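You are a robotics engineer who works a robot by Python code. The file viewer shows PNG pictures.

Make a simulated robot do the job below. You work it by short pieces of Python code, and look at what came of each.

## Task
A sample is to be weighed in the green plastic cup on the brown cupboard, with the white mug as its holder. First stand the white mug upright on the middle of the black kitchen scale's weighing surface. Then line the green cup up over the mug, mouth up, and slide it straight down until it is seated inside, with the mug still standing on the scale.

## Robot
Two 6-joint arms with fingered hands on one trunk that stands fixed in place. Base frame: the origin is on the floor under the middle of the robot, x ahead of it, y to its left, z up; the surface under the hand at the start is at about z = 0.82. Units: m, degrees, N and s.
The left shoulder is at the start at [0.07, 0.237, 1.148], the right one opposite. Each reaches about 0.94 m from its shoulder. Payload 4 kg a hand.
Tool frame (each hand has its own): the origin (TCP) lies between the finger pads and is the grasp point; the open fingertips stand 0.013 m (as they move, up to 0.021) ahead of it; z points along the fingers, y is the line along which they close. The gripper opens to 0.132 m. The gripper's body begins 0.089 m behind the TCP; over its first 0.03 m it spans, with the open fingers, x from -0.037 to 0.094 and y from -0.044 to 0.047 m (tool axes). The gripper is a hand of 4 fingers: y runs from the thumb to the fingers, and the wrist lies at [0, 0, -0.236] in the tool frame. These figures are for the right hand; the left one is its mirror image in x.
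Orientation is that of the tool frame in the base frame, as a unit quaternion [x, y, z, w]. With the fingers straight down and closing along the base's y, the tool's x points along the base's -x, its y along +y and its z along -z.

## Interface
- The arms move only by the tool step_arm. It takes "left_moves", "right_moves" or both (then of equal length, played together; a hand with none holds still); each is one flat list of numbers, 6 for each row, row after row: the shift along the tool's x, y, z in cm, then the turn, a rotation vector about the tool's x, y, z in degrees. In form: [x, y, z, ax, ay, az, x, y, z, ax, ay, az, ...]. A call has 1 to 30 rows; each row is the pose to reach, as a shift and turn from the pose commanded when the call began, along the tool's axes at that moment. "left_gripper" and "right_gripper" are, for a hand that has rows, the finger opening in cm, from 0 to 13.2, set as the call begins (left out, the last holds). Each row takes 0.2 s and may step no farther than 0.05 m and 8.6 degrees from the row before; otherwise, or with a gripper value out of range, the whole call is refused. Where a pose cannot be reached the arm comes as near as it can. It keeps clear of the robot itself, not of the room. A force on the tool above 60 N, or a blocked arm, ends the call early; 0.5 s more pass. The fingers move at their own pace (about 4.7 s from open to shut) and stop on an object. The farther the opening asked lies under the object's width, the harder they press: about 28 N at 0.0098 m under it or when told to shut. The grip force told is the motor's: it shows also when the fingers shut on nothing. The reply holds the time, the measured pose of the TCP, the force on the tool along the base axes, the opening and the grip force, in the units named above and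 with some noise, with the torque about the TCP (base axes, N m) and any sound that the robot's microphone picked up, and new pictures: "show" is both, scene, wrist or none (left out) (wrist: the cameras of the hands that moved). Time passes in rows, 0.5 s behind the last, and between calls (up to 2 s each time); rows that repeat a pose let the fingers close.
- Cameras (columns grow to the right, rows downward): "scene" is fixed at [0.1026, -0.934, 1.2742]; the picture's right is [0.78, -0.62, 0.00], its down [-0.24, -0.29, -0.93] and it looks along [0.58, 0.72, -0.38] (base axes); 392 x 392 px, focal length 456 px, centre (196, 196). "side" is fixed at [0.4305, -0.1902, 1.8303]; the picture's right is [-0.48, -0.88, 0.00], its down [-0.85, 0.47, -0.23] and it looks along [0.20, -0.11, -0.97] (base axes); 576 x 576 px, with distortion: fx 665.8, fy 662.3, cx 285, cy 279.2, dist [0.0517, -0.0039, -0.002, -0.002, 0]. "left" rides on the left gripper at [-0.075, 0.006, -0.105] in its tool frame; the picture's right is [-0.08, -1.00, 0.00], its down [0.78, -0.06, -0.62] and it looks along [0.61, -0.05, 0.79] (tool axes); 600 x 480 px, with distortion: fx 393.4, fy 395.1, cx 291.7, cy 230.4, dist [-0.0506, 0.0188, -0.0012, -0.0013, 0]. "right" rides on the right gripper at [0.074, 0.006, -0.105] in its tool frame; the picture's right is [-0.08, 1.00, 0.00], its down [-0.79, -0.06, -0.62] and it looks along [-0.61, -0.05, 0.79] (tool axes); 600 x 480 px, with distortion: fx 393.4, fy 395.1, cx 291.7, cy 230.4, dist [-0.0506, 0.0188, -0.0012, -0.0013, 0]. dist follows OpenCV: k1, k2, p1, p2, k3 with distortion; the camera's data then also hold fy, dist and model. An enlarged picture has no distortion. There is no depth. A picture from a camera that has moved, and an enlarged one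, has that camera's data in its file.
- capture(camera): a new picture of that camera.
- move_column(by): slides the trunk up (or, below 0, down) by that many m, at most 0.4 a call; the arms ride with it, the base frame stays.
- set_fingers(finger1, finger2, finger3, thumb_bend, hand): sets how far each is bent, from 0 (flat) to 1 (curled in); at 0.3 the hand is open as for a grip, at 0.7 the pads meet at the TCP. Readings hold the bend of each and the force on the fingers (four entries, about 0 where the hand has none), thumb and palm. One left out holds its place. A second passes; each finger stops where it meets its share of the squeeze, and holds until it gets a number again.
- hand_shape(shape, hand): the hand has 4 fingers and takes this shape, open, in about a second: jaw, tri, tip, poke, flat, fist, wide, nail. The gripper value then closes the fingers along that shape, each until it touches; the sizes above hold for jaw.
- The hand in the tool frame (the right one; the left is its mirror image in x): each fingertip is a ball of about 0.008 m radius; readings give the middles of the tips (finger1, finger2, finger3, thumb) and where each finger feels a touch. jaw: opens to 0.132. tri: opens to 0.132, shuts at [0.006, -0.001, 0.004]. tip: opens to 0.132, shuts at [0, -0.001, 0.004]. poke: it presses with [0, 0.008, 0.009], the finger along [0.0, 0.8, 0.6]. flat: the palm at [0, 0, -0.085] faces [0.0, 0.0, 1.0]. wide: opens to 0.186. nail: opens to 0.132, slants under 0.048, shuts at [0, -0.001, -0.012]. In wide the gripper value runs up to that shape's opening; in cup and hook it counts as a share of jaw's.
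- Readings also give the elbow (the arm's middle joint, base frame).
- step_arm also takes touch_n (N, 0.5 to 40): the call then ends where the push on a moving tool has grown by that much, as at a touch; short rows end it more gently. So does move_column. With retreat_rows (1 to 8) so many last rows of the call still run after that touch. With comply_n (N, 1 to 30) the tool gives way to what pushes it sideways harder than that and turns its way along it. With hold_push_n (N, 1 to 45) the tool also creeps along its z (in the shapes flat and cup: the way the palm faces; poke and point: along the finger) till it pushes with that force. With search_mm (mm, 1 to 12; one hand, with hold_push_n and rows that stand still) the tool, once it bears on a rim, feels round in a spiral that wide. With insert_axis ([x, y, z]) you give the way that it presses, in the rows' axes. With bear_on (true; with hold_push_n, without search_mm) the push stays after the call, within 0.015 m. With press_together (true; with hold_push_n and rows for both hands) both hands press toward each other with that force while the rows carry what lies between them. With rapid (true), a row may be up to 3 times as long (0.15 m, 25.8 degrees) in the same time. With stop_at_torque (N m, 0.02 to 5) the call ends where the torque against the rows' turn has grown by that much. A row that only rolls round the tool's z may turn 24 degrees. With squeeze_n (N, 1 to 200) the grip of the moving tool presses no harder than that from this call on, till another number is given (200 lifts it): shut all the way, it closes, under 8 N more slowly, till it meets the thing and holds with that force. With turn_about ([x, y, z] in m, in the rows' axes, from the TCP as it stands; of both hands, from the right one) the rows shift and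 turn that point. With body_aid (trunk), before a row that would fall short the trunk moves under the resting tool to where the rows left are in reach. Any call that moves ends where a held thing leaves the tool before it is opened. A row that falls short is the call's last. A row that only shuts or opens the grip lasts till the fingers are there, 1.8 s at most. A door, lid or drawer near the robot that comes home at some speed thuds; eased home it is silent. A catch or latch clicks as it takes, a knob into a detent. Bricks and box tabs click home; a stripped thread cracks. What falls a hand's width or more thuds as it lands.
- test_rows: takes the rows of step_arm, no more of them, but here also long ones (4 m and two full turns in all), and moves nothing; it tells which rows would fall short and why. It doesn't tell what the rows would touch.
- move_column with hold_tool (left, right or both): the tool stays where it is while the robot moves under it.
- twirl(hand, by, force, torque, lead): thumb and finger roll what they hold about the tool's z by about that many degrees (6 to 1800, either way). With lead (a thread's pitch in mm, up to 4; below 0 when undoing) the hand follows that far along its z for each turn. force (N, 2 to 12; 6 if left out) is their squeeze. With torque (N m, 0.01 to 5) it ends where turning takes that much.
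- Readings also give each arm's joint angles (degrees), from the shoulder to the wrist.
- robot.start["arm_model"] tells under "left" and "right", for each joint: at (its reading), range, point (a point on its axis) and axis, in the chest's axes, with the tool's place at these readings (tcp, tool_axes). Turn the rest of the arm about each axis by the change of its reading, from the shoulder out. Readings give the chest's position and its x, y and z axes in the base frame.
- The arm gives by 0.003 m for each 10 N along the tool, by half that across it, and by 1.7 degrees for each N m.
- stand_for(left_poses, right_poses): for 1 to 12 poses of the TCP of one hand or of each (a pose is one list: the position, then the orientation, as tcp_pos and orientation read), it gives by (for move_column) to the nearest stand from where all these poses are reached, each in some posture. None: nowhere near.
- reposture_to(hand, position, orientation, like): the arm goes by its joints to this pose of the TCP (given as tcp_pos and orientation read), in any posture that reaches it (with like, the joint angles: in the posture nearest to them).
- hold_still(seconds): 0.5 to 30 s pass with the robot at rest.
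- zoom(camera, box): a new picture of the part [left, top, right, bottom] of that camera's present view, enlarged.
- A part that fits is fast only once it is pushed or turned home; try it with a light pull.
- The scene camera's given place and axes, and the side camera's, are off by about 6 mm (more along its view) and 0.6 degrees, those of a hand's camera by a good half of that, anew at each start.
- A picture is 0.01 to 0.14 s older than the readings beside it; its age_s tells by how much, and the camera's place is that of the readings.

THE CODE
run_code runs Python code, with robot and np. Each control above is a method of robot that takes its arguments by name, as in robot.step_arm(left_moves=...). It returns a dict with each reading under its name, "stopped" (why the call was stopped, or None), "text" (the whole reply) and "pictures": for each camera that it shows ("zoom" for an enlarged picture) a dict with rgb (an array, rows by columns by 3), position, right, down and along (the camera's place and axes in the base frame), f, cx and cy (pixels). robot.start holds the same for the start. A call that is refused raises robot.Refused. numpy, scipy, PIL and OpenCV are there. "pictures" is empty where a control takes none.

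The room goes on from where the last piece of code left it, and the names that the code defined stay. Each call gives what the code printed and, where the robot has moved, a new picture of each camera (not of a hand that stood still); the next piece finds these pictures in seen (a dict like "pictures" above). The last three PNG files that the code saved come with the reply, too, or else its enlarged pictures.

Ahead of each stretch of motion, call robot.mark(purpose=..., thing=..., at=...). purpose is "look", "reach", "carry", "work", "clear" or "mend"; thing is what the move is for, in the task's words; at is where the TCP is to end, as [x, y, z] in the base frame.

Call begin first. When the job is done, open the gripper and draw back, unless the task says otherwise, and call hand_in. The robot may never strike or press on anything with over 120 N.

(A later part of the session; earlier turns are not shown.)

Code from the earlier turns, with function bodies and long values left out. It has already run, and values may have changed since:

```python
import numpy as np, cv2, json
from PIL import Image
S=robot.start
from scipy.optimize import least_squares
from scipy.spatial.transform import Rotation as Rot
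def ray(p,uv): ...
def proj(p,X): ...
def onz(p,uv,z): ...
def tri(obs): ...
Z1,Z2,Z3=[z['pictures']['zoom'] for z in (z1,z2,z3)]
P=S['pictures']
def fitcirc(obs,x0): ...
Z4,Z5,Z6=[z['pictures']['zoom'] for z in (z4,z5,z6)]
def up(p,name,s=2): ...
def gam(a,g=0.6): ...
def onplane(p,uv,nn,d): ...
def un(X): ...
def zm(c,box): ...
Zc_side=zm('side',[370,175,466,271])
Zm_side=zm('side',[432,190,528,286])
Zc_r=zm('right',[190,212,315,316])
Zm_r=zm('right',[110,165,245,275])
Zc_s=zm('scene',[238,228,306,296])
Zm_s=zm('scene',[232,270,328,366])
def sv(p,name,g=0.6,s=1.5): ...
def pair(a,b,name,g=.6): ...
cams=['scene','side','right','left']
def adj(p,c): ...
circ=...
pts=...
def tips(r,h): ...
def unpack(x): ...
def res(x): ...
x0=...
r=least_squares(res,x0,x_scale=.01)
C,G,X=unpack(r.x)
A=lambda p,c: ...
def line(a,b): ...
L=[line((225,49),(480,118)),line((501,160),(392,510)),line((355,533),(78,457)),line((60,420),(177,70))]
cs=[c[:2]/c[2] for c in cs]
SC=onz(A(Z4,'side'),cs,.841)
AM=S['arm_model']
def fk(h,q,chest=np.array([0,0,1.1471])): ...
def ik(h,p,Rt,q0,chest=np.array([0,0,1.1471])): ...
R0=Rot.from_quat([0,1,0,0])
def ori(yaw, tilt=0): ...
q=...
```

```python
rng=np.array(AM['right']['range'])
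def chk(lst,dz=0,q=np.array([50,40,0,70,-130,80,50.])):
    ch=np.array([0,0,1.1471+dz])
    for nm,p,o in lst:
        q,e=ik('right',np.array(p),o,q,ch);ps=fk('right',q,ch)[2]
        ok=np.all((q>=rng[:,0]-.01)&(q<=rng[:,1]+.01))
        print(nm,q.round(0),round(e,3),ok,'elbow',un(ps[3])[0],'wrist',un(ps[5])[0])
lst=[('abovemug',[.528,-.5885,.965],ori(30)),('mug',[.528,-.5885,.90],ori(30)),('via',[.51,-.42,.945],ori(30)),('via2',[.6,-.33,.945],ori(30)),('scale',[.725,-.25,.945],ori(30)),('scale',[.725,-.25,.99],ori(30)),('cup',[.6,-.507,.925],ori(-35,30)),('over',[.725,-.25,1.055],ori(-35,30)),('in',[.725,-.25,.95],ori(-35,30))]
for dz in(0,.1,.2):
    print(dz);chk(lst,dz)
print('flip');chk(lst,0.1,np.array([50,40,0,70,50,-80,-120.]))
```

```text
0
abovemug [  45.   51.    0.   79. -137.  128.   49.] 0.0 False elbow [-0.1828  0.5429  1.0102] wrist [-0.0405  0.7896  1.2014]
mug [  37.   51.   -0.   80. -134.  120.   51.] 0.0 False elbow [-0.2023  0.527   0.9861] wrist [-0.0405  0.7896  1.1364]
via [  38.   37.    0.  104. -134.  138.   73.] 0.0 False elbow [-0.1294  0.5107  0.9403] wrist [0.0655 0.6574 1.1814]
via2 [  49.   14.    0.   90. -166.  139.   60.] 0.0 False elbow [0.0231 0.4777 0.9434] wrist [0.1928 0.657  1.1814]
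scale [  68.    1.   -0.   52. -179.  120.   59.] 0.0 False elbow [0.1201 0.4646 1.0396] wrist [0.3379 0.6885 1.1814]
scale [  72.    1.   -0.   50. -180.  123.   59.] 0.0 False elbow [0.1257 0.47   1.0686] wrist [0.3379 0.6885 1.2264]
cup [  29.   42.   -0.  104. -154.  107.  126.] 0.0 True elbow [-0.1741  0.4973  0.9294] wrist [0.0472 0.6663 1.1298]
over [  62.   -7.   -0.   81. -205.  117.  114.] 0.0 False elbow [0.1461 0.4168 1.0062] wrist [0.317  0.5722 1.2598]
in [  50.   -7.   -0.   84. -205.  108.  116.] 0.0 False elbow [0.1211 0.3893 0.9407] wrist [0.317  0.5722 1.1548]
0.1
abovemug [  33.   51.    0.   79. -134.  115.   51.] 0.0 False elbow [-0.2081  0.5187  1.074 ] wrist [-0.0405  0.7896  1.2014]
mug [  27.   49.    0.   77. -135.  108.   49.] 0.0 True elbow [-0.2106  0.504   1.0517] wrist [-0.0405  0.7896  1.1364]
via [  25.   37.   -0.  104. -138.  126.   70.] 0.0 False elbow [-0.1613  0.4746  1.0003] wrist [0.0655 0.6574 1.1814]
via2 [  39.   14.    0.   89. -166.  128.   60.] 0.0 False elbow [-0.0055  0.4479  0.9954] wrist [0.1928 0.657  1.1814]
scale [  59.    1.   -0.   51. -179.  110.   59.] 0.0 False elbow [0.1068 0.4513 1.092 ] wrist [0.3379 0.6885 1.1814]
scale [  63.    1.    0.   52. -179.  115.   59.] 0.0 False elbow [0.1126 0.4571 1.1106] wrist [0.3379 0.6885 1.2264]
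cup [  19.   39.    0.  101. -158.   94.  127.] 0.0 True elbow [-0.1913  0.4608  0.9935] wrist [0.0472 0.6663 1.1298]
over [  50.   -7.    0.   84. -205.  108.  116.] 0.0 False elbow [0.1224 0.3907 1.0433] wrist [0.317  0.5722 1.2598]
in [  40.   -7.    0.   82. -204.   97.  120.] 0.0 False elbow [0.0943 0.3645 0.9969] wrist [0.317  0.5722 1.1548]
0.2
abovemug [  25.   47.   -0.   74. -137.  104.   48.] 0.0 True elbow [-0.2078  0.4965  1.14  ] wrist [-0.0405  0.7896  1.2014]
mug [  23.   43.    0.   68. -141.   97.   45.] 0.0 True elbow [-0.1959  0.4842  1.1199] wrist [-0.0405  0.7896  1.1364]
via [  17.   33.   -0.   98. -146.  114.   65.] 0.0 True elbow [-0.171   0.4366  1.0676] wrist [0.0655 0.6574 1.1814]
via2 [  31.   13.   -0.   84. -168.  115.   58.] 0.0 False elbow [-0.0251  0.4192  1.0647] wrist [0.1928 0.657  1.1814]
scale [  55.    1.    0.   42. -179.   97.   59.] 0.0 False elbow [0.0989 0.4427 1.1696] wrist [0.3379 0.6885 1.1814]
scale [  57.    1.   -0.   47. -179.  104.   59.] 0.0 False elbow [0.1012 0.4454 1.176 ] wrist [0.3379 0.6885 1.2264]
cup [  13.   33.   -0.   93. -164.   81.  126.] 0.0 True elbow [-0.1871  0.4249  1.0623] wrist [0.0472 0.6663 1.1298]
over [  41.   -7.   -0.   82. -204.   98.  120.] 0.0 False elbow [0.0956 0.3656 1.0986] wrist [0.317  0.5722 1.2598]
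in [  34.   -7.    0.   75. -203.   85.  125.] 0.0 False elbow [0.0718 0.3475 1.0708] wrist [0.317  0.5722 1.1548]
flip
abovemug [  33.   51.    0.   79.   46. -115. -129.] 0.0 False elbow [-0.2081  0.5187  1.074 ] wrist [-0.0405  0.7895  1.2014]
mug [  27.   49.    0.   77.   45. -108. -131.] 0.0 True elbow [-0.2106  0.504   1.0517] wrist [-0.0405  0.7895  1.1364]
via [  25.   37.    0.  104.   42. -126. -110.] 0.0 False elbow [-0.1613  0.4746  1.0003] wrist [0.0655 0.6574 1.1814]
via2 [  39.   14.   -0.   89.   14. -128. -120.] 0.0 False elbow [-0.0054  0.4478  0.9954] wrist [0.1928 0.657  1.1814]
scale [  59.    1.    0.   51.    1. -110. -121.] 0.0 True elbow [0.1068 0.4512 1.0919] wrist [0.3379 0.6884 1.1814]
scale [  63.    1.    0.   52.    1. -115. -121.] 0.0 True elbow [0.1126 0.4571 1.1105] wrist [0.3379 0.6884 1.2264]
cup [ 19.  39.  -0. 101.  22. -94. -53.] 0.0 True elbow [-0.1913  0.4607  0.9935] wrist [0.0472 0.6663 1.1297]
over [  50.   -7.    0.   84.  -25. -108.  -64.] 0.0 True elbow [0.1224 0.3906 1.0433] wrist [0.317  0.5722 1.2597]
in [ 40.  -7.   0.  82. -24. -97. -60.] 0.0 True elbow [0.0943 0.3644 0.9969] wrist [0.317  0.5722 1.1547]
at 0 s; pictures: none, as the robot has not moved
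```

```python
def boxd(Q,lo,hi):
    return np.linalg.norm(np.maximum(np.maximum(np.array(lo)-Q,Q-np.array(hi)),0),axis=1)
def spheres(q,dz,h='right'):
    p,R,ps=fk(h,q,np.array([0,0,1.1471+dz]));o=[]
    for t in np.linspace(0,1,8):
        o.append([*(ps[1]+(ps[3]-ps[1])*t),.06]);o.append([*(ps[3]+(ps[5]-ps[3])*t),.06-.015*t])
    sx=1 if h=='right' else -1
    for l in[(0,0,-.19,.035),(0,0,-.15,.04),(0,0,-.11,.05),(.078*sx,0.006,-.105,.022),(0,-.076,0.004,.012),(0,-.065,-.04,.016)]+[(x,y,z,.013) for x in(-.023,.023) for y,z in((.074,.005),(.065,-.04))]:
        o.append([*(p+R@np.array(l[:3])),l[3]])
    return np.array(o),p
def clear(q,dz):
    s,p=spheres(q,dz);Q=un(s[:,:3]);sl,_=spheres(S['left_joint angles'],dz,'left')
    return dict(shelf=(boxd(Q,[-.5,.64,1.305],[.37,.95,1.6])-s[:,3]).min().round(3),cupb=(boxd(Q,[-1,.47,0],[.5,.9,.822])-s[:,3]).min().round(3),wall=(.9-Q[:,1]-s[:,3]).min().round(3),left=(np.linalg.norm(s[:,None,:3]-sl[None,:,:3],axis=2)-s[:,3:]-sl[None,:,3]).min().round(3))
def chk(lst,dz=0,q=np.array([20,45,0,80,-130,80,60.])):
    ch=np.array([0,0,1.1471+dz])
    for nm,p,o in lst:
        q,e=ik('right',np.array(p),o,q,ch)
        ok=np.all((q>=rng[:,0]-.01)&(q<=rng[:,1]+.01))
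        print(nm,q.round(0),round(e,3),ok,{k:float(v) for k,v in clear(q,dz).items()})
for dz,tm in((0,45),(.1,35),(.15,30),(.15,40),(.2,30)):
    print('dz',dz,'tilt',tm)
    chk([('abovemug',[.49,-.60,.965],ori(22,tm)),('mug',[.522,-.591,.895],ori(22,tm)),('via',[.51,-.42,.945],ori(25,tm)),('via2',[.6,-.33,.945],ori(28,tm)),('scale',[.72,-.253,.945],ori(30,tm)),('scale',[.68,-.27,.99],ori(30,tm)),('cup',[.591,-.507,.925],ori(0,45)),('over',[.717,-.253,1.055],ori(22,45)),('in',[.717,-.253,.95],ori(22,45))],dz)
```

```text
dz 0 tilt 45
abovemug [  1.  90.  -0.  76. -59.  71.  44.] 0.34 True {'shelf': 0.101, 'cupb': 0.117, 'wall': 0.004, 'left': 0.315}
mug [-13.  90.  -0.  80. -53.  51.  39.] 0.222 True {'shelf': 0.14, 'cupb': 0.042, 'wall': 0.001, 'left': 0.315}
via [ -2.  90.   0. 117. -91.  53.  92.] 0.241 True {'shelf': 0.123, 'cupb': 0.092, 'wall': 0.144, 'left': 0.274}
via2 [  19.   47.   -0.  117. -118.   80.   87.] 0.0 True {'shelf': 0.15, 'cupb': 0.047, 'wall': 0.157, 'left': 0.194}
scale [  38.   16.    0.   96. -143.   92.   70.] 0.0 True {'shelf': 0.148, 'cupb': 0.017, 'wall': 0.127, 'left': 0.107}
scale [  39.   22.   -0.  104. -136.   98.   77.] 0.0 True {'shelf': 0.103, 'cupb': 0.026, 'wall': 0.143, 'left': 0.096}
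cup [  -9.   90.    0.  110. -115.   42.  122.] 0.017 True {'shelf': 0.145, 'cupb': 0.07, 'wall': 0.055, 'left': 0.315}
over [ -33.  167.    0.   99. -127.  -15.  189.] 0.0 False {'shelf': 0.025, 'cupb': 0.2, 'wall': 0.132, 'left': 0.042}
in [-44. 166.  -0. 100. -78. -15. 137.] 0.0 False {'shelf': 0.063, 'cupb': 0.095, 'wall': 0.132, 'left': 0.1}
dz 0.1 tilt 35
abovemug [-13.  90.   0.  82. -64.  57.  48.] 0.222 True {'shelf': 0.047, 'cupb': 0.113, 'wall': 0.019, 'left': 0.315}
mug [-25.  90.   0.  87. -63.  36.  47.] 0.032 True {'shelf': 0.081, 'cupb': 0.042, 'wall': 0.026, 'left': 0.315}
via [ -18.   90.    0.  116. -100.   42.   94.] 0.067 True {'shelf': 0.09, 'cupb': 0.091, 'wall': 0.154, 'left': 0.315}
via2 [-46. 145.   0. 110. -79.  -6. 110.] 0.0 True {'shelf': 0.02, 'cupb': 0.093, 'wall': 0.158, 'left': 0.257}
scale [ -59.  168.   -0.   87. -112.  -18.  165.] 0.0 False {'shelf': 0.026, 'cupb': 0.093, 'wall': 0.127, 'left': 0.167}
scale [ -49.  163.   -0.   98. -117.  -15.  165.] 0.0 False {'shelf': 0.015, 'cupb': 0.138, 'wall': 0.143, 'left': 0.162}
cup [ -41.  114.   -0.  106. -167.   15.  191.] 0.0 False {'shelf': 0.026, 'cupb': 0.07, 'wall': 0.056, 'left': 0.315}
over [ -44.  166.   -0.  100. -260.   14.  319.] 0.0 False {'shelf': 0.016, 'cupb': 0.2, 'wall': 0.132, 'left': 0.096}
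in [ -58.  167.    0.   96. -235.   21.  294.] 0.0 False {'shelf': 0.041, 'cupb': 0.095, 'wall': 0.132, 'left': 0.173}
dz 0.15 tilt 30
abovemug [-20.  90.  -0.  85. -68.  49.  51.] 0.129 True {'shelf': 0.023, 'cupb': 0.113, 'wall': 0.031, 'left': 0.315}
mug [ -8.  70.  -0.  84. -92.  54.  56.] 0.0 True {'shelf': 0.12, 'cupb': 0.044, 'wall': 0.03, 'left': 0.315}
via [ -11.   71.   -0.  114. -110.   57.   87.] 0.0 True {'shelf': 0.111, 'cupb': 0.094, 'wall': 0.158, 'left': 0.315}
via2 [  16.   30.   -0.  105. -137.   90.   73.] 0.0 True {'shelf': 0.111, 'cupb': 0.094, 'wall': 0.158, 'left': 0.278}
scale [  35.   10.   -0.   81. -156.   90.   62.] 0.0 True {'shelf': 0.11, 'cupb': 0.094, 'wall': 0.127, 'left': 0.17}
scale [  32.   14.    0.   93. -151.   98.   66.] 0.0 True {'shelf': 0.065, 'cupb': 0.139, 'wall': 0.143, 'left': 0.182}
cup [  -5.   58.   -0.  102. -132.   47.  104.] 0.0 True {'shelf': 0.164, 'cupb': 0.07, 'wall': 0.056, 'left': 0.315}
over [  33.   13.    0.   99. -151.   88.   75.] 0.0 True {'shelf': 0.04, 'cupb': 0.144, 'wall': 0.132, 'left': 0.136}
in [  24.   12.    0.   92. -152.   74.   70.] 0.0 True {'shelf': 0.144, 'cupb': 0.095, 'wall': 0.132, 'left': 0.209}
dz 0.15 tilt 40
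abovemug [-26.  90.  -0.  80. -47.  43.  31.] 0.198 True {'shelf': 0.035, 'cupb': 0.106, 'wall': 0.021, 'left': 0.315}
mug [-51. 104.  -0.  84.   7.  20. -10.] 0.0 True {'shelf': 0.02, 'cupb': 0.041, 'wall': 0.03, 'left': 0.315}
via [ -29.   90.    0.  115. -107.   25.   95.] 0.035 True {'shelf': 0.078, 'cupb': 0.089, 'wall': 0.156, 'left': 0.315}
via2 [   9.   36.    0.  108. -130.   75.   74.] 0.0 True {'shelf': 0.136, 'cupb': 0.091, 'wall': 0.157, 'left': 0.295}
scale [  29.   13.    0.   86. -148.   80.   62.] 0.0 True {'shelf': 0.134, 'cupb': 0.091, 'wall': 0.127, 'left': 0.204}
scale [  26.   19.    0.   98. -143.   87.   68.] 0.0 True {'shelf': 0.089, 'cupb': 0.13, 'wall': 0.143, 'left': 0.198}
cup [  -5.   58.   -0.  102. -132.   47.  104.] 0.0 True {'shelf': 0.164, 'cupb': 0.07, 'wall': 0.056, 'left': 0.315}
over [  33.   13.   -0.   99. -151.   88.   75.] 0.0 True {'shelf': 0.04, 'cupb': 0.144, 'wall': 0.132, 'left': 0.136}
in [  24.   12.    0.   92. -152.   74.   70.] 0.0 True {'shelf': 0.144, 'cupb': 0.095, 'wall': 0.132, 'left': 0.209}
dz 0.2 tilt 30
abovemug [-29.  90.   0.  86. -65.  38.  48.] 0.051 True {'shelf': 0.008, 'cupb': 0.112, 'wall': 0.04, 'left': 0.315}
mug [ -4.  61.  -0.  79. -99.  56.  51.] 0.0 True {'shelf': 0.123, 'cupb': 0.044, 'wall': 0.03, 'left': 0.315}
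via [ -10.   60.    0.  110. -117.   61.   81.] 0.0 True {'shelf': 0.112, 'cupb': 0.094, 'wall': 0.158, 'left': 0.315}
via2 [  13.   27.   -0.  101. -140.   85.   69.] 0.0 True {'shelf': 0.111, 'cupb': 0.094, 'wall': 0.158, 'left': 0.302}
scale [  32.    9.   -0.   77. -156.   84.   60.] 0.0 True {'shelf': 0.11, 'cupb': 0.094, 'wall': 0.127, 'left': 0.194}
scale [  29.   14.   -0.   90. -152.   92.   64.] 0.0 True {'shelf': 0.065, 'cupb': 0.139, 'wall': 0.143, 'left': 0.201}
cup [  -5.   50.    0.   96. -135.   45.   97.] 0.0 True {'shelf': 0.162, 'cupb': 0.07, 'wall': 0.056, 'left': 0.315}
over [  28.   13.    0.   96. -152.   81.   73.] 0.0 True {'shelf': 0.04, 'cupb': 0.18, 'wall': 0.132, 'left': 0.17}
in [  22.   11.    0.   87. -152.   68.   67.] 0.0 True {'shelf': 0.144, 'cupb': 0.095, 'wall': 0.132, 'left': 0.235}
at 0 s; pictures: none, as the robot has not moved
```

```python
for dz,tm,yw in((.2,22,40),(.18,20,40),(.22,22,38)):
    print('dz',dz,'tilt',tm)
    chk([('abovemug',[.515,-.60,.965],ori(yw,tm)),('mug',[.524,-.591,.897],ori(yw,tm)),('via',[.47,-.48,.945],ori(yw,tm)),('via2',[.56,-.36,.945],ori(yw,tm)),('scale',[.72,-.253,.945],ori(yw+3,tm)),('scale',[.72,-.253,.915],ori(yw+3,tm)),('scale',[.70,-.27,.99],ori(yw+3,tm)),('cup',[.591,-.507,.925],ori(0,48)),('cupup',[.60,-.48,1.0],ori(0,48)),('over',[.717,-.253,1.055],ori(18,48)),('in',[.717,-.253,.95],ori(18,48))],dz)
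q0=np.array(S['right_joint angles']);p0=np.array(S['right_tcp_pos']);pg=np.array([.515,-.60,.965]);Rg=ori(40,22)
def arm_q(p,R,dz):
    w=p-.2363*R.apply([0,0,1])-np.array([.0696,-.2366,1.1474+dz]);d2=w@w
    return abs(w[1])/((d2+.36**2-.343**2)/.72)
out=[]
for x in np.arange(.42,.56,.02):
  for y in np.arange(-.56,-.38,.02):
    for z in(.97,.99):
      for yw in(0,15,30,40):
        for tl in(10,15,22,30):
            p=np.array([x,y,z]);R=ori(yw,tl)
            if max(arm_q(p,R,d) for d in(0,.05,.1))>.91: continue
            cost=np.linalg.norm(p-p0)+np.linalg.norm(p-pg)+.15*((R*R0.inv()).magnitude()+(R*Rg.inv()).magnitude())
            out.append((cost,x,y,z,yw,tl))
out.sort();k=0
for c,x,y,z,yw,tl in out:
    p=np.array([x,y,z]);R=ori(yw,tl)
    if un(p-.236*R.apply([0,0,1]))[0,1]>.64: continue
    q,e=ik('right',p,R,np.array([30,50,0,110,-120,110,80.]))
    if e>1e-3 or q[5]>111 or q[1]>70: continue
    cl=min(clear(q0+(q-q0)*t,0)['shelf'] for t in np.linspace(0,1,12))
    print(round(c,3),p,yw,tl,q.round(0),cl);k+=1
    if k>15:break
print(clear(q0,0))
```

```text
dz 0.2 tilt 22
abovemug [  7.  64.   0.  77. -99.  77.  36.] 0.0 True {'shelf': 0.065, 'cupb': 0.117, 'wall': 0.024, 'left': 0.315}
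mug [  10.   54.    0.   70. -108.   76.   31.] 0.0 True {'shelf': 0.121, 'cupb': 0.049, 'wall': 0.024, 'left': 0.315}
via [-17.  75.  -0. 103. -97.  58.  59.] 0.0 True {'shelf': 0.069, 'cupb': 0.097, 'wall': 0.14, 'left': 0.315}
via2 [  13.   34.   -0.  101. -132.   93.   59.] 0.0 True {'shelf': 0.096, 'cupb': 0.097, 'wall': 0.162, 'left': 0.315}
scale [  40.    8.   -0.   67. -157.   91.   46.] 0.0 True {'shelf': 0.096, 'cupb': 0.097, 'wall': 0.125, 'left': 0.179}
scale [  39.    8.    0.   64. -158.   87.   45.] 0.0 True {'shelf': 0.126, 'cupb': 0.067, 'wall': 0.125, 'left': 0.196}
scale [  39.   11.    0.   76. -154.   99.   49.] 0.0 True {'shelf': 0.051, 'cupb': 0.142, 'wall': 0.127, 'left': 0.178}
cup [  -7.   51.   -0.   97. -136.   40.   98.] 0.0 True {'shelf': 0.17, 'cupb': 0.07, 'wall': 0.056, 'left': 0.315}
cupup [  -4.   56.    0.  106. -137.   48.  108.] 0.0 True {'shelf': 0.102, 'cupb': 0.145, 'wall': 0.069, 'left': 0.315}
over [  26.   12.    0.   99. -155.   78.   77.] 0.0 True {'shelf': 0.053, 'cupb': 0.175, 'wall': 0.134, 'left': 0.171}
in [  20.   10.   -0.   90. -155.   63.   71.] 0.0 True {'shelf': 0.155, 'cupb': 0.095, 'wall': 0.134, 'left': 0.24}
dz 0.18 tilt 20
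abovemug [   8.   65.   -0.   78. -100.   80.   39.] 0.0 True {'shelf': 0.069, 'cupb': 0.117, 'wall': 0.024, 'left': 0.315}
mug [  11.   56.   -0.   72. -109.   79.   34.] 0.0 True {'shelf': 0.126, 'cupb': 0.049, 'wall': 0.024, 'left': 0.315}
via [-16.  78.  -0. 105. -96.  60.  61.] 0.0 True {'shelf': 0.066, 'cupb': 0.097, 'wall': 0.14, 'left': 0.315}
via2 [  15.   33.    0.  102. -133.   98.   60.] 0.0 True {'shelf': 0.093, 'cupb': 0.097, 'wall': 0.162, 'left': 0.309}
scale [  42.    8.   -0.   68. -159.   95.   47.] 0.0 True {'shelf': 0.093, 'cupb': 0.097, 'wall': 0.125, 'left': 0.162}
scale [  40.    8.   -0.   65. -160.   91.   46.] 0.0 True {'shelf': 0.123, 'cupb': 0.067, 'wall': 0.125, 'left': 0.177}
scale [  41.   11.    0.   76. -156.  103.   49.] 0.0 True {'shelf': 0.048, 'cupb': 0.142, 'wall': 0.127, 'left': 0.165}
cup [  -7.   54.   -0.   99. -135.   41.  101.] 0.0 True {'shelf': 0.17, 'cupb': 0.07, 'wall': 0.056, 'left': 0.315}
cupup [  -4.   59.   -0.  108. -136.   49.  111.] 0.0 True {'shelf': 0.102, 'cupb': 0.145, 'wall': 0.069, 'left': 0.315}
over [  28.   12.    0.  100. -155.   80.   78.] 0.0 True {'shelf': 0.053, 'cupb': 0.159, 'wall': 0.134, 'left': 0.158}
in [  20.   11.    0.   92. -155.   66.   72.] 0.0 True {'shelf': 0.155, 'cupb': 0.095, 'wall': 0.134, 'left': 0.229}
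dz 0.22 tilt 22
abovemug [   6.   62.    0.   76. -101.   75.   37.] 0.0 True {'shelf': 0.061, 'cupb': 0.117, 'wall': 0.024, 'left': 0.315}
mug [  10.   53.    0.   68. -110.   74.   31.] 0.0 True {'shelf': 0.116, 'cupb': 0.049, 'wall': 0.024, 'left': 0.315}
via [ -15.   70.    0.  102. -102.   60.   60.] 0.0 True {'shelf': 0.076, 'cupb': 0.097, 'wall': 0.141, 'left': 0.315}
via2 [  11.   32.   -0.  100. -135.   90.   59.] 0.0 True {'shelf': 0.096, 'cupb': 0.097, 'wall': 0.162, 'left': 0.315}
scale [  39.    8.    0.   66. -158.   88.   47.] 0.0 True {'shelf': 0.096, 'cupb': 0.097, 'wall': 0.125, 'left': 0.188}
scale [  38.    8.   -0.   62. -158.   84.   46.] 0.0 True {'shelf': 0.126, 'cupb': 0.067, 'wall': 0.125, 'left': 0.207}
scale [  37.   11.    0.   75. -155.   96.   50.] 0.0 True {'shelf': 0.051, 'cupb': 0.142, 'wall': 0.127, 'left': 0.184}
cup [  -6.   48.   -0.   94. -136.   39.   95.] 0.0 True {'shelf': 0.168, 'cupb': 0.07, 'wall': 0.056, 'left': 0.315}
cupup [  -4.   53.    0.  104. -138.   47.  106.] 0.0 True {'shelf': 0.102, 'cupb': 0.145, 'wall': 0.069, 'left': 0.315}
over [  24.   12.   -0.   97. -155.   75.   76.] 0.0 True {'shelf': 0.053, 'cupb': 0.191, 'wall': 0.134, 'left': 0.185}
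in [  19.   10.    0.   87. -154.   60.   69.] 0.0 True {'shelf': 0.155, 'cupb': 0.095, 'wall': 0.134, 'left': 0.253}
0.507 [ 0.48 -0.42  0.99] 30 15 [ 27.  66.   0. 116. -99. 109.  89.] -0.001
0.51 [ 0.46 -0.44  0.97] 0 10 [  22.   68.   -0.  119. -103.  111.  119.] 0.008
0.514 [ 0.48 -0.44  0.99] 0 15 [  26.   67.   -0.  119. -105.  110.  118.] 0.006
0.515 [ 0.5  -0.44  0.97] 15 15 [  26.   62.    0.  114. -108.  110.   99.] -0.007
0.518 [ 0.48 -0.42  0.99] 40 15 [ 27.  65.   0. 114. -97. 110.  79.] -0.007
0.519 [ 0.5  -0.46  0.97] 0 15 [  25.   64.    0.  114. -110.  109.  113.] -0.007
0.52 [ 0.48 -0.42  0.97] 30 15 [ 22.  68.   0. 117. -99. 105.  89.] 0.001
0.524 [ 0.46 -0.4   0.99] 15 15 [ 24.  69.   0. 124. -99. 108. 110.] 0.022
0.524 [ 0.48 -0.42  0.97] 15 15 [  22.   66.   -0.  119. -104.  107.  105.] 0.009
0.527 [ 0.48 -0.44  0.97] 0 15 [  21.   69.   -0.  119. -106.  105.  118.] 0.009
0.529 [ 0.52 -0.44  0.99] 15 22 [  25.   66.    0.  114. -105.  101.  100.] -0.008
0.53 [ 0.44 -0.4   0.97] 15 10 [ 21.  69.  -0. 125. -99. 110. 111.] 0.024
0.531 [ 0.48 -0.42  0.97] 40 15 [ 23.  67.  -0. 115. -98. 106.  78.] -0.004
0.538 [ 0.52 -0.46  0.99] 0 22 [  25.   67.    0.  115. -110.  102.  113.] -0.006
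0.54 [ 0.5  -0.4   0.99] 40 22 [ 25.  66.  -0. 115. -96. 102.  79.] -0.005
0.54 [ 0.52 -0.44  0.97] 15 22 [  21.   67.   -0.  115. -105.   97.  100.] -0.004
{'shelf': np.float64(0.05), 'cupb': np.float64(0.297), 'wall': np.float64(0.289), 'left': np.float64(0.315)}
at 0 s; pictures: none, as the robot has not moved
```

```python
for p,yw,tl in(([.44,-.38,.98],15,15),([.43,-.38,.98],10,15),([.45,-.38,.98],10,18),([.44,-.39,.98],0,16),([.45,-.37,.975],12,20),([.43,-.37,.975],10,16)):
    p=np.array(p);R=ori(yw,tl)
    q,e=ik('right',p,R,np.array([30,50,0,110,-120,110,80.]))
    T=np.linspace(0,1,15)
    cl=[clear(q0+(q-q0)*t,0) for t in T];ps=np.array([fk('right',q0+(q-q0)*t)[0] for t in T])
    print(p,yw,tl,q.round(0),round(e,3),{k:float(min(c[k] for c in cl)) for k in cl[0]},'dev',np.linalg.norm(ps-(p0+np.outer(T,p-p0)),axis=1).max().round(3),'q2',[round(np.degrees(np.arcsin(min(1,arm_q(p,R,d))))) for d in(0,.05,.1,.15,.2)],'elbow',fk('right',q)[2][3])
print(robot.stand_for(right_poses=[[.524,-.591,.897,*ori(35,20).as_quat()],[.72,-.253,.93,*ori(52,20).as_quat()],[.591,-.507,.925,*ori(0,48).as_quat()],[.717,-.253,1.055,*ori(18,48).as_quat()],[.56,-.36,.945,*ori(42,20).as_quat()]])['text'])
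```

```text
[ 0.44 -0.38  0.98] 15 15 [ 19.  75.   0. 130. -96. 100. 115.] 0.0 {'shelf': 0.035, 'cupb': 0.134, 'wall': 0.241, 'left': 0.301} dev 0.018 q2 [56, 59, 58, 54, 48] elbow [ 0.1287 -0.583   1.0706]
[ 0.43 -0.38  0.98] 10 15 [ 11.  90.   0. 132. -90.  86. 122.] 0.001 {'shelf': 0.042, 'cupb': 0.134, 'wall': 0.251, 'left': 0.304} dev 0.015 q2 [59, 62, 61, 56, 50] elbow [ 0.1003 -0.595   1.1536]
[ 0.45 -0.38  0.98] 10 18 [ 17.  76.  -0. 130. -98.  97. 120.] 0.0 {'shelf': 0.037, 'cupb': 0.133, 'wall': 0.238, 'left': 0.289} dev 0.019 q2 [56, 59, 57, 53, 48] elbow [ 0.1247 -0.585   1.0767]
[ 0.44 -0.39  0.98] 0 16 [ 17.  77.  -0. 131. -99.  99. 131.] 0.0 {'shelf': 0.039, 'cupb': 0.134, 'wall': 0.246, 'left': 0.295} dev 0.018 q2 [57, 59, 58, 54, 48] elbow [ 0.1232 -0.5862  1.0817]
[ 0.45  -0.37   0.975] 12 20 [ 13.  83.   0. 132. -97.  87. 121.] 0.0 {'shelf': 0.041, 'cupb': 0.127, 'wall': 0.242, 'left': 0.286} dev 0.019 q2 [58, 60, 58, 53, 47] elbow [ 0.1102 -0.5921  1.1107]
[ 0.43  -0.37   0.975] 10 16 [ 14.  82.  -0. 133. -95.  92. 124.] 0.0 {'shelf': 0.044, 'cupb': 0.129, 'wall': 0.256, 'left': 0.3} dev 0.018 q2 [57, 60, 58, 53, 47] elbow [ 0.1117 -0.5918  1.1088]
by: 0.1
at 0 s; pictures: scene, side
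```

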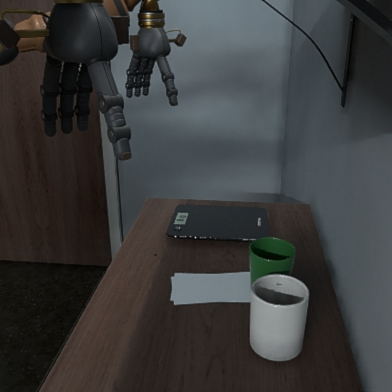

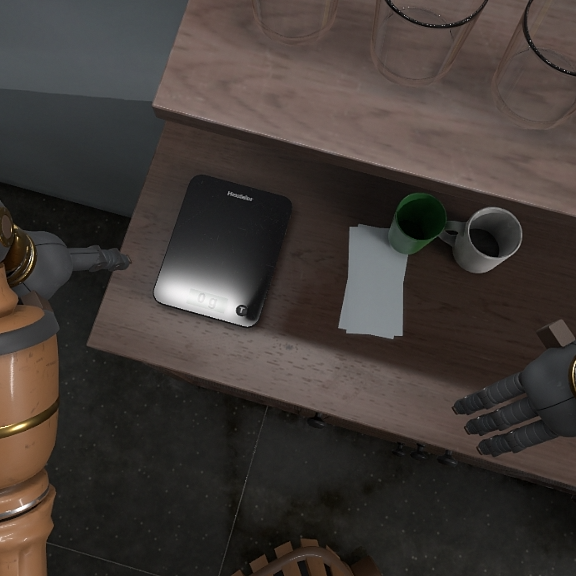

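```python
from scipy.spatial.transform import Slerp
pg=np.array([.516,-.597,.965]);Rg=ori(35,20)
for p,yw,tl in(([.46,-.38,.97],10,15),([.48,-.38,.97],8,20),([.47,-.385,.97],5,18),([.48,-.39,.97],0,20),([.48,-.37,.97],15,20)):
    p=np.array(p);R=ori(yw,tl)
    q,e=ik('right',p,R,np.array([30,50,0,110,-120,110,80.]))
    T=np.linspace(0,1,15)
    cl=[clear(q0+(q-q0)*t,0) for t in T]
    qq=q;l=[]
    for d in(.03,.06,.1,.15,.2):
        qq,e=ik('right',p,R,qq,np.array([0,0,1.1471+d]));l.append(round(qq[1]))
    sl=Slerp([0,1],Rot.concatenate([R,Rg]));l2=[]
    for t in np.linspace(0,1,6)[1:]:
        qq,e=ik('right',p+(pg-p)*t,sl(t),qq,np.array([0,0,1.3471]));l2.append((round(qq[1]),float(clear(qq,.2)['shelf'])))
    print(p,yw,tl,q.round(0),{k:float(min(c[k] for c in cl)) for k in cl[0]},l,l2)
```

```text
[ 0.46 -0.38  0.97] 10 15 [  24.   60.   -0.  127. -106.  113.  117.] {'shelf': 0.028, 'cupb': 0.117, 'wall': 0.229, 'left': 0.286} [62, 62, 61, 56, 49] [(60, 0.071), (67, 0.065), (69, 0.058), (68, 0.057), (64, 0.064)]
[ 0.48 -0.38  0.97] 8 20 [  23.   61.   -0.  127. -110.  108.  117.] {'shelf': 0.027, 'cupb': 0.117, 'wall': 0.218, 'left': 0.27} [63, 62, 60, 55, 49] [(59, 0.075), (66, 0.068), (69, 0.06), (67, 0.059), (64, 0.064)]
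[ 0.47  -0.385  0.97 ] 5 18 [  22.   62.   -0.  128. -109.  109.  121.] {'shelf': 0.029, 'cupb': 0.123, 'wall': 0.223, 'left': 0.278} [64, 64, 62, 56, 50] [(61, 0.074), (68, 0.066), (70, 0.058), (68, 0.058), (64, 0.064)]
[ 0.48 -0.39  0.97] 0 20 [  23.   61.    0.  127. -112.  109.  124.] {'shelf': 0.028, 'cupb': 0.117, 'wall': 0.217, 'left': 0.271} [62, 62, 60, 55, 48] [(60, 0.076), (67, 0.068), (70, 0.059), (68, 0.058), (64, 0.064)]
[ 0.48 -0.37  0.97] 15 20 [  23.   60.   -0.  127. -108.  108.  111.] {'shelf': 0.027, 'cupb': 0.113, 'wall': 0.219, 'left': 0.269} [61, 61, 59, 54, 48] [(58, 0.075), (65, 0.069), (68, 0.061), (67, 0.059), (64, 0.064)]
at 0 s; pictures: none, as the robot has not moved
```

```python
p1=np.array([.47,-.38,.97]);R1=ori(8,18)
q1,e=ik('right',p1,R1,np.array([30,50,0,110,-120,110,80.]));print(q1,e,min(clear(q0+(q1-q0)*t,0)['shelf'] for t in T))
q1[2]=0
robot.mark(purpose='reach',thing='white mug',at=p1.tolist())
r=robot.reposture_to(hand='right',position=p1.tolist(),orientation=R1.as_quat().tolist(),like=q1.tolist())
print(r['text'])
```

```text
[  22.7208   61.5848   -0.      127.6343 -108.1048  109.487   118.2227] 4.4133280176735097e-10 0.029
time_s: 3.1
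left_tcp_pos: [0.6895, -0.0403, 1.0931]
left_orientation: [0.001, 1.0, 0.0, 0.0]
left_wrist_force: [-0.6, 0.6, -0.6]
left_wrist_torque: [0.02, 0.01, -0.02]
left_grip_width: 0.1315
left_gripper_force: 0.0
left_shape: jaw
left_bend: [0.3, 0.3, 0.3, 0.3]
left_finger forces: [0.1, 0.1, 0.0, 0.0, 0.1, 0.1]
left_fingertips: [[-0.0229, 0.0739, 0.0044], [-0.0005, 0.0736, 0.005], [0.024, 0.0736, 0.0049], [-0.0008, -0.0758, 0.004]]
left_joint angles: [98.2, -23.4, 0.0, 15.5, 3.5, -112.9, 114.6]
left_elbow: [0.3923, 0.0941, 1.2264]
right_tcp_pos: [0.4695, -0.3797, 0.9693]
right_orientation: [-0.067, 0.986, 0.008, 0.155]
right_wrist_force: [-0.4, -0.6, -0.3]
right_wrist_torque: [0.01, 0.0, 0.0]
right_grip_width: 0.1323
right_gripper_force: 0.1
right_shape: jaw
right_bend: [0.3, 0.3, 0.3, 0.3]
right_finger forces: [0.1, 0.0, 0.1, 0.0, 0.0, 0.0]
right_fingertips: [[0.0234, 0.0739, 0.0051], [-0.0001, 0.0742, 0.0043], [-0.0233, 0.0748, 0.0053], [0.0002, -0.0757, 0.0037]]
right_joint angles: [22.8, 61.2, 0.0, 127.8, -108.5, 110.0, 118.4]
right_elbow: [0.1643, -0.5518, 1.004]
trunk travel left (down, up): [-0.631, 0.309]
chest position: [0.0013, 0.0004, 1.1467]
chest axes: [[1.0, -0.0001, -0.0002], [0.0001, 1.0, 0.0001], [0.0002, -0.0001, 1.0]]
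at 3 s; pictures: scene, right, side
```

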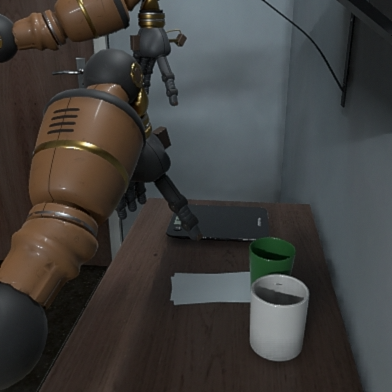

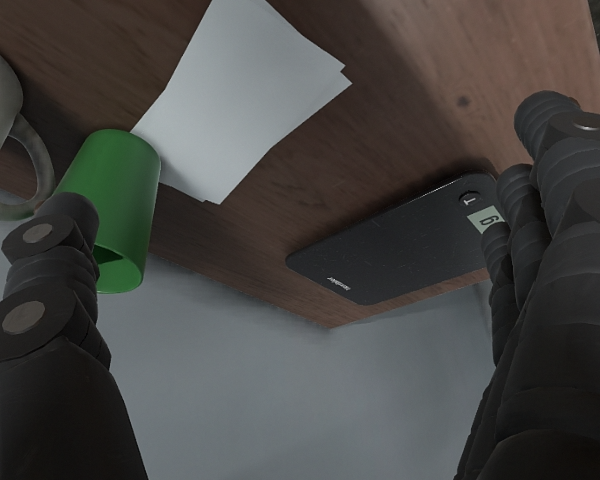

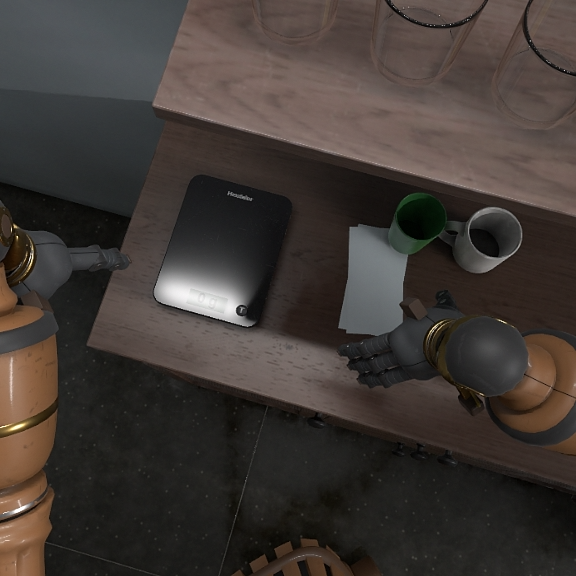

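```python
V1=seen['right'];r1=r
V1a=zm('right',[20,100,260,300]);V1b=zm('right',[275,150,515,342])
robot.mark(purpose='reach',thing='white mug',at=p1.tolist())
r=robot.move_column(by=0.19,hold_tool='right')
def show(r):
    print('stopped',r['stopped'])
    for l in r['text'].split('\n'):
        if not l.startswith('left_') or l.startswith('left_tcp'):
            if not l.startswith('chest axes'):print(l)
show(r)
pair(V1a,V1b,'a.png')
```

```text
stopped None
time_s: 6.2
left_tcp_pos: [0.687, -0.0397, 1.1584]
right_tcp_pos: [0.4711, -0.3795, 0.968]
right_orientation: [-0.068, 0.985, 0.009, 0.157]
right_wrist_force: [0.2, -1.1, 0.2]
right_wrist_torque: [0.03, -0.02, -0.03]
right_grip_width: 0.1323
right_gripper_force: 0.0
right_shape: jaw
right_bend: [0.3, 0.3, 0.3, 0.3]
right_finger forces: [0.0, 0.0, 0.1, 0.0, 0.0, 0.1]
right_fingertips: [[0.0234, 0.0739, 0.0051], [-0.0001, 0.0742, 0.0043], [-0.0233, 0.0748, 0.0053], [0.0002, -0.0757, 0.0037]]
right_joint angles: [12.4, 63.2, 0.0, 128.4, -112.9, 100.5, 117.3]
right_elbow: [0.1338, -0.5557, 1.0517]
right hand out of reach, approached as far as the arm can: row 1
trunk travel left (down, up): [-0.683, 0.257]
chest position: [0.0002, -0.0, 1.2007]
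at 6 s; pictures: scene, left, side, a.png
```

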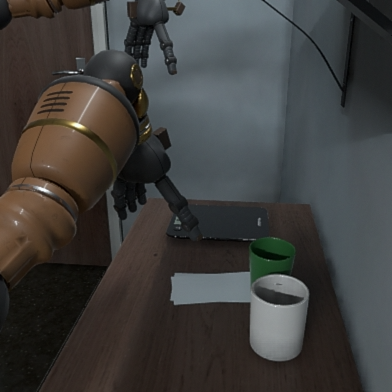

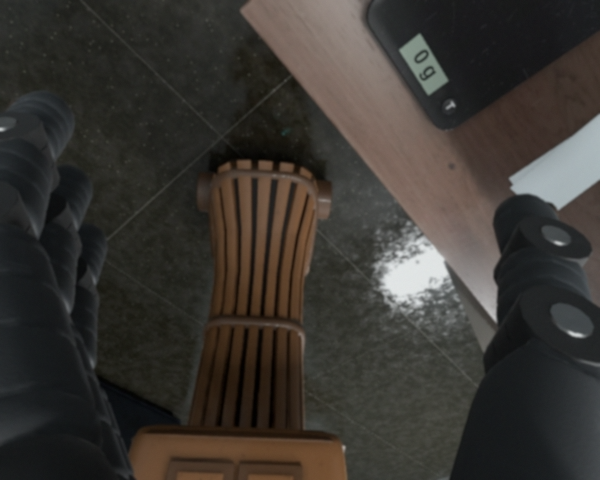

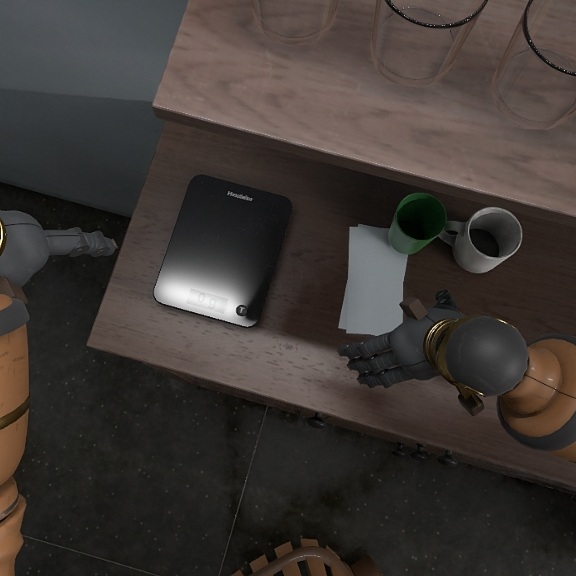

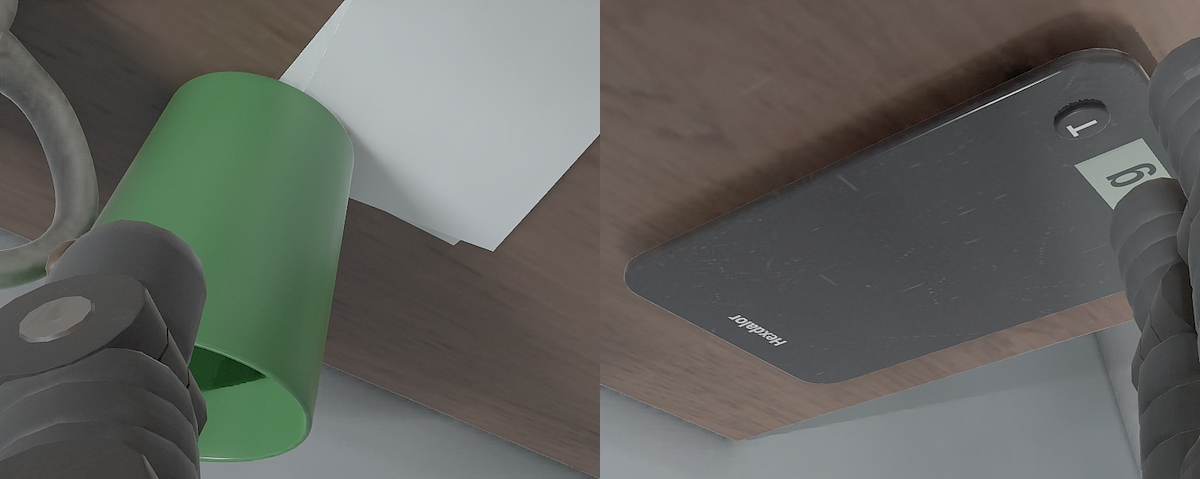

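```python
r=robot.move_column(by=0.145,hold_tool='right')
show(r)
```

```text
stopped None
time_s: 9.1
left_tcp_pos: [0.6883, -0.0392, 1.3044]
right_tcp_pos: [0.4713, -0.3796, 0.9675]
right_orientation: [-0.069, 0.986, 0.01, 0.155]
right_wrist_force: [-0.2, 0.9, -0.4]
right_wrist_torque: [0.01, -0.03, 0.0]
right_grip_width: 0.1323
right_gripper_force: 0.1
right_shape: jaw
right_bend: [0.3, 0.3, 0.3, 0.3]
right_finger forces: [0.0, 0.0, 0.0, 0.1, 0.0, 0.0]
right_fingertips: [[0.0234, 0.0739, 0.0051], [-0.0001, 0.0742, 0.0043], [-0.0233, 0.0748, 0.0053], [0.0002, -0.0757, 0.0037]]
right_joint angles: [-3.5, 49.0, 0.0, 122.4, -133.3, 90.3, 106.3]
right_elbow: [0.0863, -0.5072, 1.1076]
trunk travel left (down, up): [-0.828, 0.112]
chest position: [0.0005, 0.0, 1.3448]
at 9 s; pictures: scene, left, side
```

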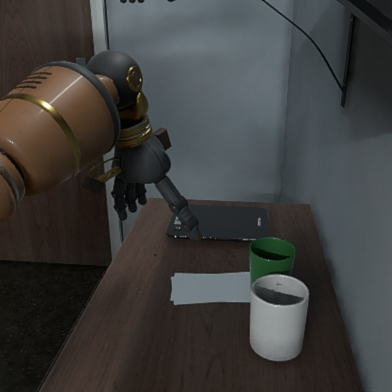

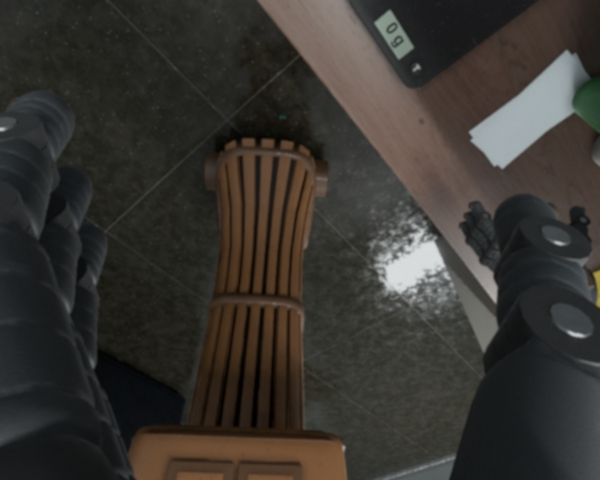

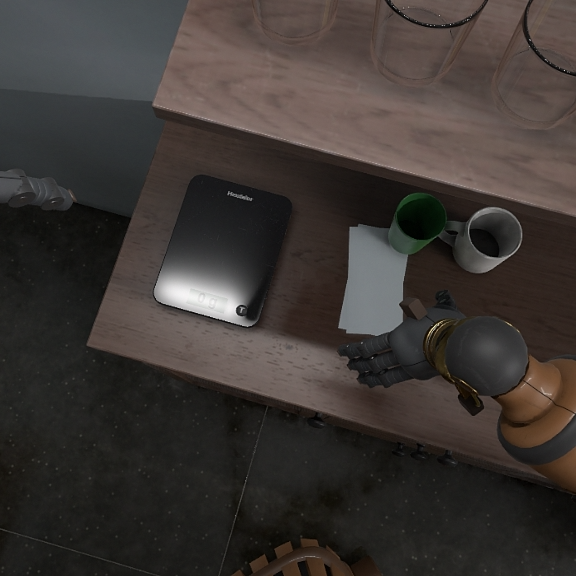

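```python
from scipy.interpolate import PchipInterpolator
VL=seen['left']
print('yellow',[un(onz(VL,[(597,285)],z)) for z in(.822,.87,.92)])
y=zm('left',[480,220,600,340]);sv(y,'a.png',s=1)
cmd=[np.array(r['right_tcp_pos']),Rot.from_quat(r['right_orientation'])]
def path(wps,nrows,ease=True):
    ps=np.array([cmd[0]]+[np.array(w[0],float) for w in wps]);Rs=Rot.concatenate([cmd[1]]+[w[1] for w in wps])
    d=np.linalg.norm(np.diff(ps,axis=0),axis=1)+.15*np.array([(Rs[i+1]*Rs[i].inv()).magnitude() for i in range(len(wps))])+1e-6
    s=np.r_[0,np.cumsum(d)];s/=s[-1]
    t=np.linspace(0,1,nrows+1)[1:]
    if ease:t=.35*t+.65*(.5-.5*np.cos(np.pi*t))
    t=np.clip(t,0,1)
    return list(zip(PchipInterpolator(s,ps)(t),[Slerp(s,Rs)(x) for x in t]))
def rows(poses):
    o=[]
    for p,R in poses:o+=list(cmd[1].inv().apply(p-cmd[0])*100)+list((cmd[1].inv()*R).as_rotvec(degrees=True))
    return [float(v) for v in o]
def sim(poses,q=None,every=2):
    q=np.array(r['right_joint angles']) if q is None else q;dz=r['chest position'][2]-1.1471
    for i,(p,R) in enumerate(poses):
        q,e=ik('right',p,R,q,np.array([0,0,1.1471+dz]))
        if i%every==0 or i==len(poses)-1:print(p,q.round(0),round(e,3),{k:float(v) for k,v in clear(q,dz).items()})
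    return q
def go(poses,**k):
    global r,cmd
    r=robot.step_arm(right_moves=rows(poses),**k);show(r)
    cmd=[np.array(poses[-1][0]),poses[-1][1]] if r['stopped'] is None else [np.array(r['right_tcp_pos']),Rot.from_quat(r['right_orientation'])]
    print('err',np.array(r['right_tcp_pos'])-poses[-1][0],(Rot.from_quat(r['right_orientation'])*poses[-1][1].inv()).as_rotvec(degrees=True))
    return r
Rm=ori(33,18)
pa=path([([.515,-.49,.965],ori(13,18)),([.518,-.595,.962],Rm)],11)
sim(pa)
print(robot.test_rows(right_moves=rows(pa+[(np.array([.524,-.591,.897]),Rm)]))['text'])
```

```text
yellow [array([[-0.3796,  0.6817,  0.822 ]]), array([[-0.3065,  0.6719,  0.87  ]]), array([[-0.2303,  0.6617,  0.92  ]])]
[ 0.4775 -0.3914  0.9673] [  -3.   50.   -0.  120. -132.   89.  104.] 0.0 {'shelf': 0.087, 'cupb': 0.12, 'wall': 0.212, 'left': 0.315}
[ 0.4981 -0.4326  0.9664] [  -1.   54.    0.  112. -126.   84.   98.] 0.0 {'shelf': 0.071, 'cupb': 0.119, 'wall': 0.167, 'left': 0.315}
[ 0.5147 -0.4861  0.9651] [   1.   59.   -0.  103. -120.   80.   88.] 0.0 {'shelf': 0.07, 'cupb': 0.118, 'wall': 0.115, 'left': 0.315}
[ 0.517  -0.537   0.9638] [   2.   63.    0.   94. -111.   76.   71.] 0.0 {'shelf': 0.069, 'cupb': 0.117, 'wall': 0.073, 'left': 0.315}
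[ 0.5179 -0.5751  0.9626] [   5.   63.   -0.   85. -107.   78.   56.] 0.0 {'shelf': 0.067, 'cupb': 0.116, 'wall': 0.042, 'left': 0.315}
[ 0.518 -0.595  0.962] [   8.   62.   -0.   80. -106.   80.   47.] 0.0 {'shelf': 0.068, 'cupb': 0.115, 'wall': 0.026, 'left': 0.315}
every row is in reach
right fingertips at the last pose, as now bent (base frame): [[0.465, -0.541, 0.886], [0.484, -0.529, 0.894], [0.502, -0.517, 0.901], [0.564, -0.654, 0.895]]
at 9 s; pictures: scene, side, a.png
```

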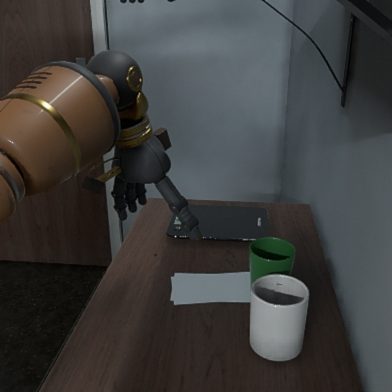

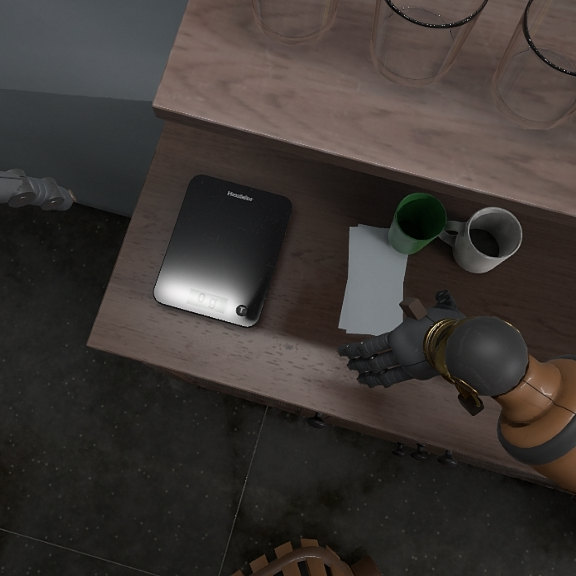

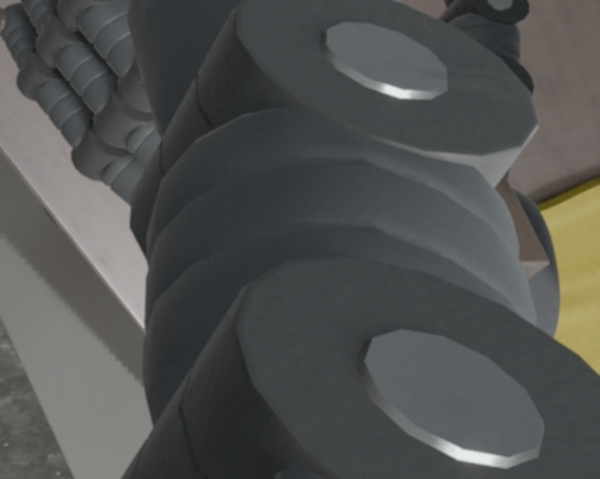

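```python
robot.mark(purpose='reach',thing='white mug',at=[.524,-.591,.897])
go(pa,right_gripper=11.0)
r2=r
V2=robot.capture(camera='right')['pictures']['right']
sv(V2,'a.png',s=2)
```

```text
stopped None
time_s: 11.8
left_tcp_pos: [0.6881, -0.0392, 1.3047]
right_tcp_pos: [0.5151, -0.5949, 0.9639]
right_orientation: [-0.281, 0.947, 0.043, 0.151]
right_wrist_force: [0.4, 0.3, 0.4]
right_wrist_torque: [-0.02, -0.01, -0.01]
right_grip_width: 0.1086
right_gripper_force: 0.1
right_shape: jaw
right_bend: [0.37, 0.37, 0.37, 0.37]
right_finger forces: [0.0, 0.0, 0.0, 0.0, 0.0, 0.0]
right_fingertips: [[0.0231, 0.0631, 0.0048], [0.0001, 0.063, 0.0051], [-0.0231, 0.0637, 0.0051], [0.0003, -0.0633, 0.0041]]
right_joint angles: [6.5, 63.3, 0.0, 80.7, -105.4, 78.6, 47.7]
right_elbow: [0.1211, -0.5579, 1.1887]
right joints allow a turn about the tool's z of: [120.0, -220.0]
trunk travel left (down, up): [-0.828, 0.112]
chest position: [0.0004, 0.0, 1.3447]
err [-0.0029  0.0001  0.0019] [-0.1309 -0.158   0.023 ]
at 12 s; pictures: scene, right, side, a.png
```

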